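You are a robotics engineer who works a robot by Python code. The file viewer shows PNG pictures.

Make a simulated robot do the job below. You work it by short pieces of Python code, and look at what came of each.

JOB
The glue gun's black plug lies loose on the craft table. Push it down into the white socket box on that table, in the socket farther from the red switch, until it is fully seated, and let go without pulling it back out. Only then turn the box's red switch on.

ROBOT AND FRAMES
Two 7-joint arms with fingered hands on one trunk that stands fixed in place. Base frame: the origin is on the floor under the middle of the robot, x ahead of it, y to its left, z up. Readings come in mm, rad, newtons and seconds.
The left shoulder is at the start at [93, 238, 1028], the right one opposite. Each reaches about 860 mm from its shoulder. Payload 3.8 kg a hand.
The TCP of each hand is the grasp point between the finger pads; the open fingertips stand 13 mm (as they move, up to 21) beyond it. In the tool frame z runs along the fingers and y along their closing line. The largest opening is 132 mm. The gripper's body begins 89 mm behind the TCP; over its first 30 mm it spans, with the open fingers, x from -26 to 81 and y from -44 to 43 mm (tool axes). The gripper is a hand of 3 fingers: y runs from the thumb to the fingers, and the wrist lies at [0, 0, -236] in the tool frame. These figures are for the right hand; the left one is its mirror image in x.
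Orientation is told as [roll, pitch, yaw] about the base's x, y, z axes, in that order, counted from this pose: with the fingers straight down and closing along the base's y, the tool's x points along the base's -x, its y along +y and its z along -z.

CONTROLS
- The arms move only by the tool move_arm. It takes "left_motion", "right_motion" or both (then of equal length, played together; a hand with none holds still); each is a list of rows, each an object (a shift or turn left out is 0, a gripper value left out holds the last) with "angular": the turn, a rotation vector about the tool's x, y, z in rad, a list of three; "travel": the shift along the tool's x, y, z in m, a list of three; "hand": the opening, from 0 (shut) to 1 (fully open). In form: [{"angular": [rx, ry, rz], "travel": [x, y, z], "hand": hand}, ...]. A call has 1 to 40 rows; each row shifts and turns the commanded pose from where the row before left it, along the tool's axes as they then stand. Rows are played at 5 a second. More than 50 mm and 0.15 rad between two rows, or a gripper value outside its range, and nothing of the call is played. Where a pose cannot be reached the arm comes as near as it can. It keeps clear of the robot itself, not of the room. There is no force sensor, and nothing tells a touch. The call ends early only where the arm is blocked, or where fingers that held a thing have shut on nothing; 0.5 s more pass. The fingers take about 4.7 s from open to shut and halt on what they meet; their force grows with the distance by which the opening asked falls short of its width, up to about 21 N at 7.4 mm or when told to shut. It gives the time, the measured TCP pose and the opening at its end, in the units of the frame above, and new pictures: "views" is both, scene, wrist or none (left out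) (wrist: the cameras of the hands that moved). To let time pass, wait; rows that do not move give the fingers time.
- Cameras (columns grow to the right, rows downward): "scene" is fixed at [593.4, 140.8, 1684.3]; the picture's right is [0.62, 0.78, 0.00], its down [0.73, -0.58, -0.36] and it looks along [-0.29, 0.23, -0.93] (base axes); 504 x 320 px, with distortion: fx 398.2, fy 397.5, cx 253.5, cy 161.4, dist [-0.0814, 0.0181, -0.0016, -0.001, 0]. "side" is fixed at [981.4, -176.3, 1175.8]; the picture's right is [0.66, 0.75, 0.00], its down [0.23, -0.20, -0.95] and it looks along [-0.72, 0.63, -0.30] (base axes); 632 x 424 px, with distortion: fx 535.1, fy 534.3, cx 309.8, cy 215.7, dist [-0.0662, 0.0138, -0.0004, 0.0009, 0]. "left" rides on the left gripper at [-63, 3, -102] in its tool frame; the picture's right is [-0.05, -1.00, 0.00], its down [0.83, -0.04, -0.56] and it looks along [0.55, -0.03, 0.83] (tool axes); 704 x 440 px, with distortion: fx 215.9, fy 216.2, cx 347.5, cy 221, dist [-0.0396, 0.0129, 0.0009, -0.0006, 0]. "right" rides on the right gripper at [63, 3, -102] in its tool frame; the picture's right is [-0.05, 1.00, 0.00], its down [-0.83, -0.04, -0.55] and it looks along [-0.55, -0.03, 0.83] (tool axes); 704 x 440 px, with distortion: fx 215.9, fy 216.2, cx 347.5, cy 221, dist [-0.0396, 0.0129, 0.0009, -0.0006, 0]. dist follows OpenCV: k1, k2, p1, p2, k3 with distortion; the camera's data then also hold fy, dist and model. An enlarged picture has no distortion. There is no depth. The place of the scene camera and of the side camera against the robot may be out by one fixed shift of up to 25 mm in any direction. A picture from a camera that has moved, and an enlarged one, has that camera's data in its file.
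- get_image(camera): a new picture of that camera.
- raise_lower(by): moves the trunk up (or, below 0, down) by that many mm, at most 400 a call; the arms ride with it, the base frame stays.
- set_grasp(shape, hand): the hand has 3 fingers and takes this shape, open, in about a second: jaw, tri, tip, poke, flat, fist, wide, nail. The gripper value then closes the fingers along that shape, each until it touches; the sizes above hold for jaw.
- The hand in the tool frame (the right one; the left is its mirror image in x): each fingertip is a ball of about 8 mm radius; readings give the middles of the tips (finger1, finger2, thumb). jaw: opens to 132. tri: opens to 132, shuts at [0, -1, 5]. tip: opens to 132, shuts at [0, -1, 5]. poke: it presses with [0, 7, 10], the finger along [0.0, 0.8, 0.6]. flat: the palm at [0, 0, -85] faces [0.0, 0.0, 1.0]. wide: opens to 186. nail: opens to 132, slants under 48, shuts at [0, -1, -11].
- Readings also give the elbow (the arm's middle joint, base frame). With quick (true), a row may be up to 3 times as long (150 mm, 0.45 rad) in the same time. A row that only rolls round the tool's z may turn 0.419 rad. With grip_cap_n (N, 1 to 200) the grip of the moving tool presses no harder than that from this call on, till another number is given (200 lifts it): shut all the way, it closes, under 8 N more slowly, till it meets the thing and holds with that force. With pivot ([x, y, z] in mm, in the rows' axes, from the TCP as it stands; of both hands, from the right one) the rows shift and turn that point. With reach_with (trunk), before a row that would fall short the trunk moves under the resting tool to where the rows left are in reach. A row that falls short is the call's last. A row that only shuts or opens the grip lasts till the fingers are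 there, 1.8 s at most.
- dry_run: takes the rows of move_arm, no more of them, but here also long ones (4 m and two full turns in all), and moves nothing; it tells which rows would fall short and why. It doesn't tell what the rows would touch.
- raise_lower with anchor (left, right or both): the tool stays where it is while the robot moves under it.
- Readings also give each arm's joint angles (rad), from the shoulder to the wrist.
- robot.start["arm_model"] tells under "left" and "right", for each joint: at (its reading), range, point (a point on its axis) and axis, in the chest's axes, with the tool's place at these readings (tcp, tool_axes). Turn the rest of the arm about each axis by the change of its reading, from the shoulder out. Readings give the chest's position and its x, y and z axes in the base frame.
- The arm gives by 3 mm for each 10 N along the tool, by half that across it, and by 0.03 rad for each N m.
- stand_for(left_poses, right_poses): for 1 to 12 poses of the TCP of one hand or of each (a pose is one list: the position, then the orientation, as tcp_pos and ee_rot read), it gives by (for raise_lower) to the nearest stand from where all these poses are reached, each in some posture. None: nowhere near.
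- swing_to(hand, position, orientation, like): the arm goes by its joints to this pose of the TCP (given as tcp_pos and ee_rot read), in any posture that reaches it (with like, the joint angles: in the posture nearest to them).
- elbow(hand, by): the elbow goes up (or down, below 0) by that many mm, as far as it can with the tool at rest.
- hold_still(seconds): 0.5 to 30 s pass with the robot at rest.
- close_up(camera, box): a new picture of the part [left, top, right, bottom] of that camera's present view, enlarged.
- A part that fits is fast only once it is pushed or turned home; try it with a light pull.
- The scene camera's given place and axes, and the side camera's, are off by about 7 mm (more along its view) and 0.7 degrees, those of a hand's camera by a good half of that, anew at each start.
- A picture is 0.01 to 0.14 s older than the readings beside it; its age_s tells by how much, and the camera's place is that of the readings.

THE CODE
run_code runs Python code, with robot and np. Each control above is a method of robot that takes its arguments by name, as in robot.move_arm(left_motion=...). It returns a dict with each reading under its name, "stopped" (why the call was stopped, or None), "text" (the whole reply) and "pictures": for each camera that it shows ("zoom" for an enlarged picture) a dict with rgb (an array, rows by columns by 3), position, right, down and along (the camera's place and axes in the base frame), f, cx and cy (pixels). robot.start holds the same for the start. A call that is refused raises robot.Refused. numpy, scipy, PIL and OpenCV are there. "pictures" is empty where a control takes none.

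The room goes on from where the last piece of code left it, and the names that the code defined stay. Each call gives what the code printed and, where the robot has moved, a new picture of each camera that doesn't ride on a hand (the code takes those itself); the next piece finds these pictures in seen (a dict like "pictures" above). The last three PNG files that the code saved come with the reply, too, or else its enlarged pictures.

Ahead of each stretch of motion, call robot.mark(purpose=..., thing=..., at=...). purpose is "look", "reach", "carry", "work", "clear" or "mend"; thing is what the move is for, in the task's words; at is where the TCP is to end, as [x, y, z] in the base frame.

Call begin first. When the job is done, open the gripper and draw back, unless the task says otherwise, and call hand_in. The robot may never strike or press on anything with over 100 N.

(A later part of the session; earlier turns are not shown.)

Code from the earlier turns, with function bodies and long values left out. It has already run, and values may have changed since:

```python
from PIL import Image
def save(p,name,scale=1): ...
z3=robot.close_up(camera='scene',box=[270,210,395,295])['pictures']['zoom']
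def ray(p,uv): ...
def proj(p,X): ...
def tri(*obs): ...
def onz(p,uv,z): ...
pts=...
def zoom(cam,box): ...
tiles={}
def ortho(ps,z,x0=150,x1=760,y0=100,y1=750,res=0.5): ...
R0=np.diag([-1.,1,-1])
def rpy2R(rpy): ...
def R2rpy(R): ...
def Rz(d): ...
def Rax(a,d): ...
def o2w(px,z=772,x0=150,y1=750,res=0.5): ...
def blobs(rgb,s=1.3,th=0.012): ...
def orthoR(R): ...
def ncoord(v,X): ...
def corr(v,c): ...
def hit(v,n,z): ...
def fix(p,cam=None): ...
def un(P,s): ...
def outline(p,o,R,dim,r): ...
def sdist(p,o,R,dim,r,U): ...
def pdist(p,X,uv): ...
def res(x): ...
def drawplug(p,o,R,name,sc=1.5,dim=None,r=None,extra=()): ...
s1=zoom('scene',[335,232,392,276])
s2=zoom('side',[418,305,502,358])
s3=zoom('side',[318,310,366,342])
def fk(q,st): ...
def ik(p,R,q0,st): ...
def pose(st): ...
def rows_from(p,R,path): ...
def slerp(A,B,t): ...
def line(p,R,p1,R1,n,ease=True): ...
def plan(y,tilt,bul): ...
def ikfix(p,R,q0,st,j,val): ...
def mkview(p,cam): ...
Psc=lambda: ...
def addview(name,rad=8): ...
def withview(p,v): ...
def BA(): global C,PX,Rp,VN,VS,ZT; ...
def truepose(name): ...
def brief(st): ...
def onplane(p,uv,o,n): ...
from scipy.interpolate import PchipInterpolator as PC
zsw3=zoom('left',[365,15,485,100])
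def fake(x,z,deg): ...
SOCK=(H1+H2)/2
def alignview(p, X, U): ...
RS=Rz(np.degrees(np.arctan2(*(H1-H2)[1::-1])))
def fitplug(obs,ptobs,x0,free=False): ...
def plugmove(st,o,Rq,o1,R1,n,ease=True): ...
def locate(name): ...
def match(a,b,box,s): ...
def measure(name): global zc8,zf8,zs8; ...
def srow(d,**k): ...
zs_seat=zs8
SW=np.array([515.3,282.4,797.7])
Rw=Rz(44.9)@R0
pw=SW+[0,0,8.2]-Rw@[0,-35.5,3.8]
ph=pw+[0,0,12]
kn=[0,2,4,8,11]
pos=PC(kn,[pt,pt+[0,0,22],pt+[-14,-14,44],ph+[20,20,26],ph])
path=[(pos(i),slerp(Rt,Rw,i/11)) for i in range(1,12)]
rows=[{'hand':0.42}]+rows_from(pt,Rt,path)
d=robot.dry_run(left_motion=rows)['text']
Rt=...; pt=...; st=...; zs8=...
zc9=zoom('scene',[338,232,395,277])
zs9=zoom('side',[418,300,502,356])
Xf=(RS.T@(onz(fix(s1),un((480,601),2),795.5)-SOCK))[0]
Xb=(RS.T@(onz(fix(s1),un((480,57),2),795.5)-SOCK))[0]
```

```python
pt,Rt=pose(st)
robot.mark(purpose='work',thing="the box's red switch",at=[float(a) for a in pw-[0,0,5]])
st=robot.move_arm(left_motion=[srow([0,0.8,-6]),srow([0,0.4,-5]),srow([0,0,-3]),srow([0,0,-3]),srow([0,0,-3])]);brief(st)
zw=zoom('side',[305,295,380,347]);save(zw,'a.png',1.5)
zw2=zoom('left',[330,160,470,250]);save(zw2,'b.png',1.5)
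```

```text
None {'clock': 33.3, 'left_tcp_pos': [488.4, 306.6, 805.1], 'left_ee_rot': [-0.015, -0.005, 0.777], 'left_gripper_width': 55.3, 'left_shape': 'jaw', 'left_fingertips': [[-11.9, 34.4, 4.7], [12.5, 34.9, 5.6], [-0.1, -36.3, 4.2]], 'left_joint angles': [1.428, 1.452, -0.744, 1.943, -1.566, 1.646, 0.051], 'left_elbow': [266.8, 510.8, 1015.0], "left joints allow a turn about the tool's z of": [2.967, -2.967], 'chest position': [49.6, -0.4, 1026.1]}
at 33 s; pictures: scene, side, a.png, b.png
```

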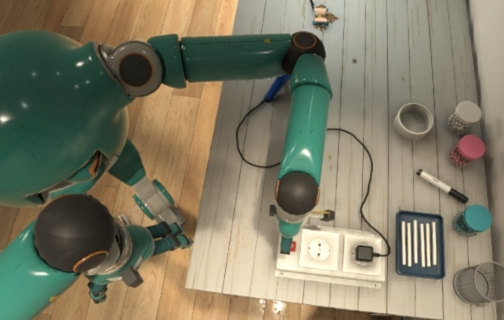

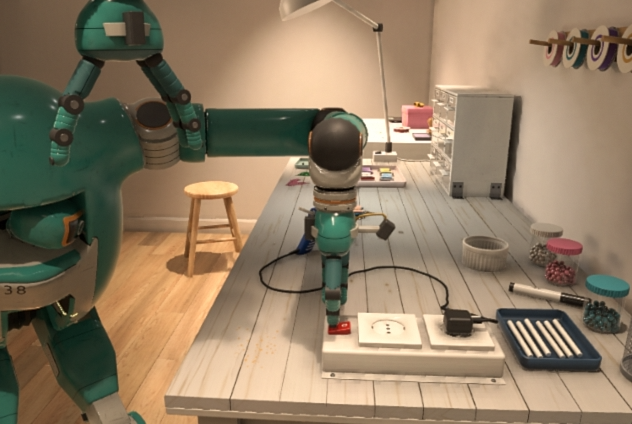

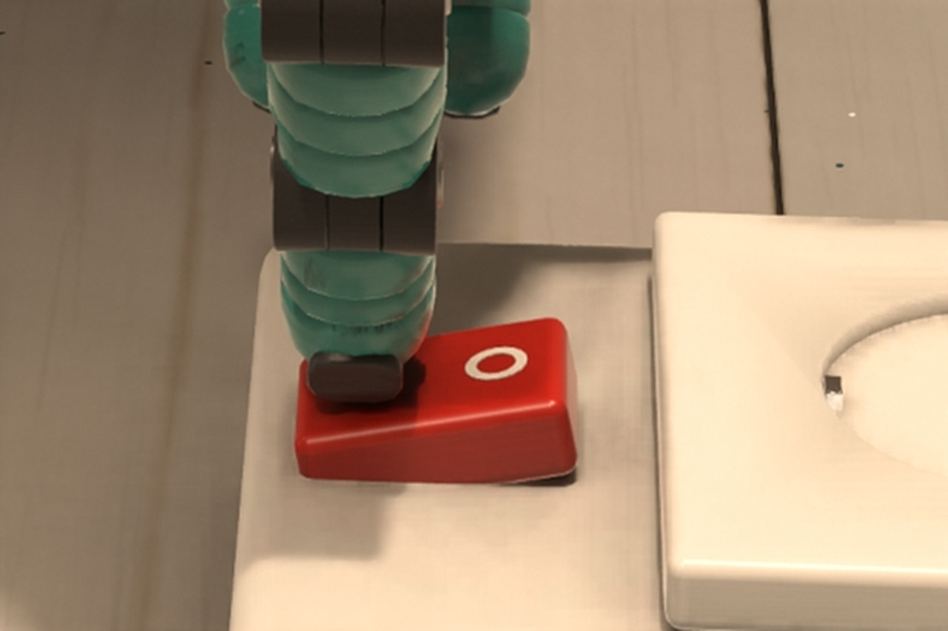

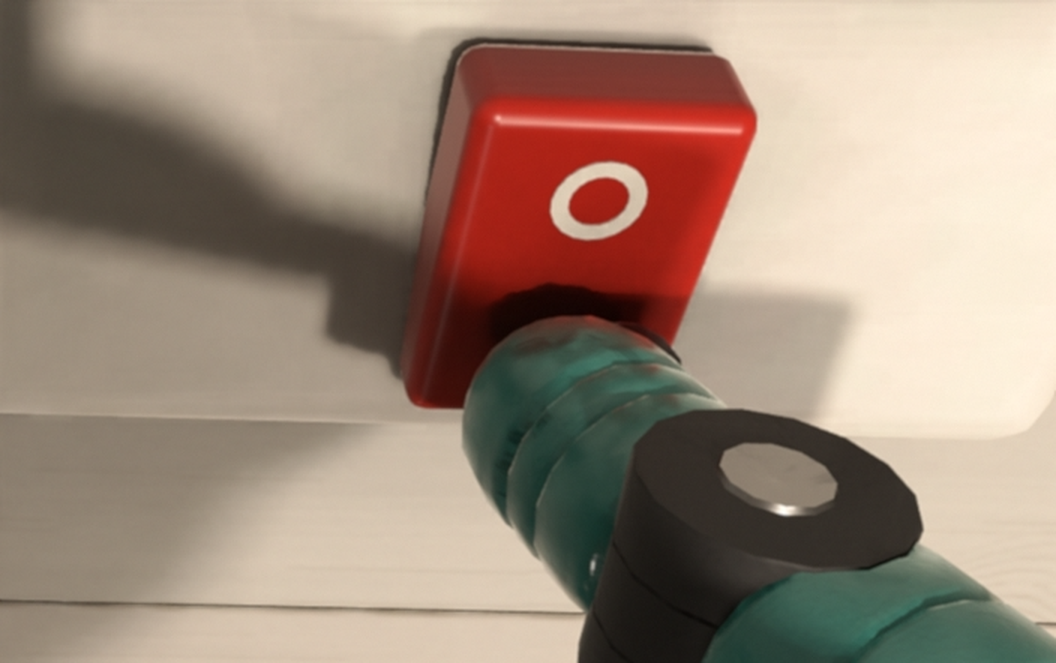

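```python
pt,Rt=pose(st)
pe=np.array([450,335,945.])
pos=PC([0,2,6,12],[pt,pt+[0,0,20],pt+[-12,8,80],pe])
path=[(pos(i),Rt,None if i<2 else min(1,0.42+0.058*(i-1))) for i in range(1,13)]
rows=rows_from(pt,Rt,path)
d=robot.dry_run(left_motion=rows)['text'];print(d)
if d.startswith('every'):
    robot.mark(purpose='clear',thing="the box's red switch",at=[float(a) for a in pe])
    st=robot.move_arm(left_motion=rows);brief(st)
ze=zoom('side',[310,290,510,400]);drawplug(fix(ze),SOCK+[0,0,2.8],RS,'a.png')
ze2=zoom('side',[418,300,502,356]);print('plug shift px',match(zs9,ze2,[270,95,730,390],1.5))
a=robot.get_image(camera='side')['pictures']['side']['rgb'];b=robot.get_image(camera='scene')['pictures']['scene']['rgb']
Image.fromarray(np.hstack([robot.start['pictures']['side']['rgb'],a])).save('b.png')
g=zoom('side',[280,180,415,270]);Image.fromarray(np.hstack([tiles['side'][3]['rgb'],g['rgb']])).save('c.png')
```

```text
every row is in reach
left fingertips at the last pose, as now bent (base frame): [[436.0, 369.0, 937.0], [419.0, 352.0, 937.0], [478.0, 310.0, 938.0]]
None {'clock': 36.1, 'left_tcp_pos': [451.1, 335.0, 942.3], 'left_ee_rot': [-0.004, -0.005, 0.78], 'left_gripper_width': 131.1, 'left_shape': 'jaw', 'left_fingertips': [[-11.4, 74.0, 5.1], [11.7, 73.7, 5.4], [0.7, -74.8, 4.4]], 'left_joint angles': [1.611, 1.604, -0.592, 1.939, -1.3, 1.908, 0.04], 'left_elbow': [243.3, 522.9, 1073.0], "left joints allow a turn about the tool's z of": [2.967, -2.967], 'chest position': [50.7, -0.3, 1025.5]}
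plug shift px (array([ 0.01 , -0.003]), np.float32(0.998929))
at 36 s; pictures: scene, side, a.png, b.png, c.png
```

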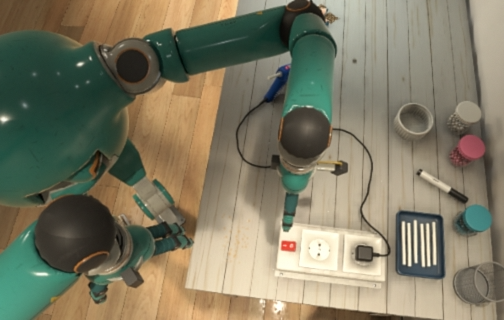

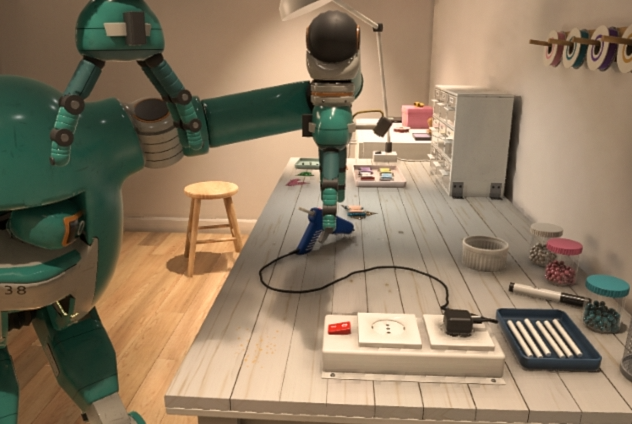

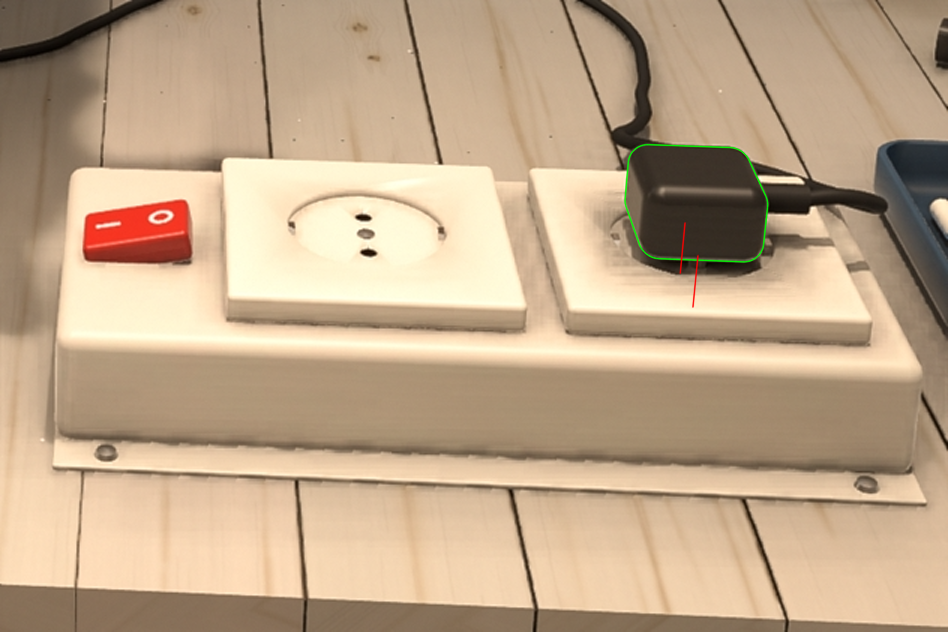

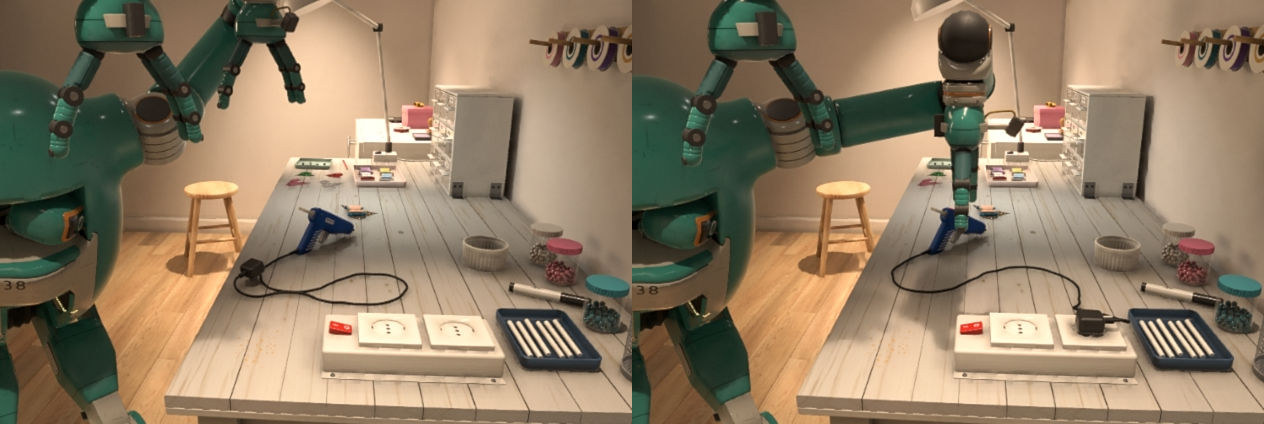

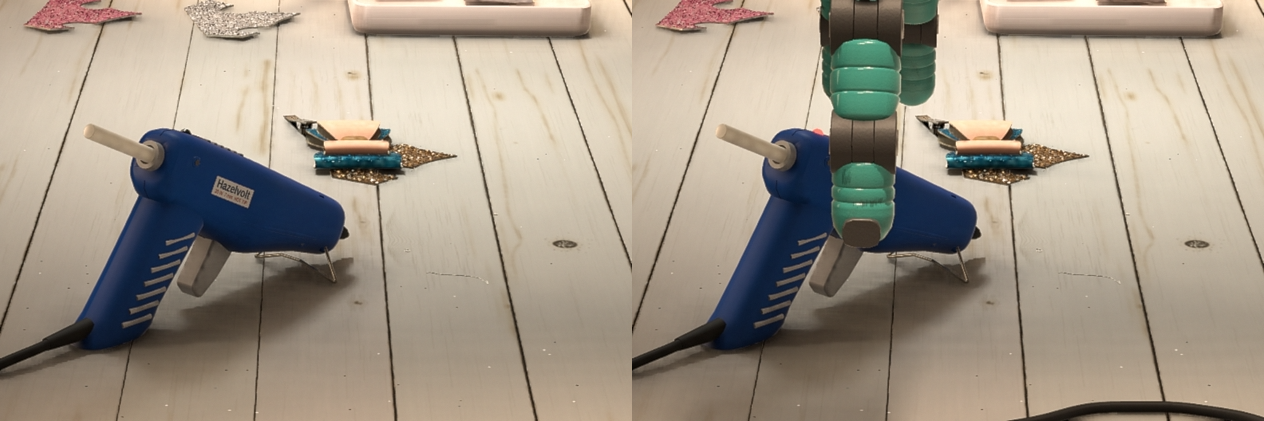

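Request:
hand_in()

```text
Handed in.
```

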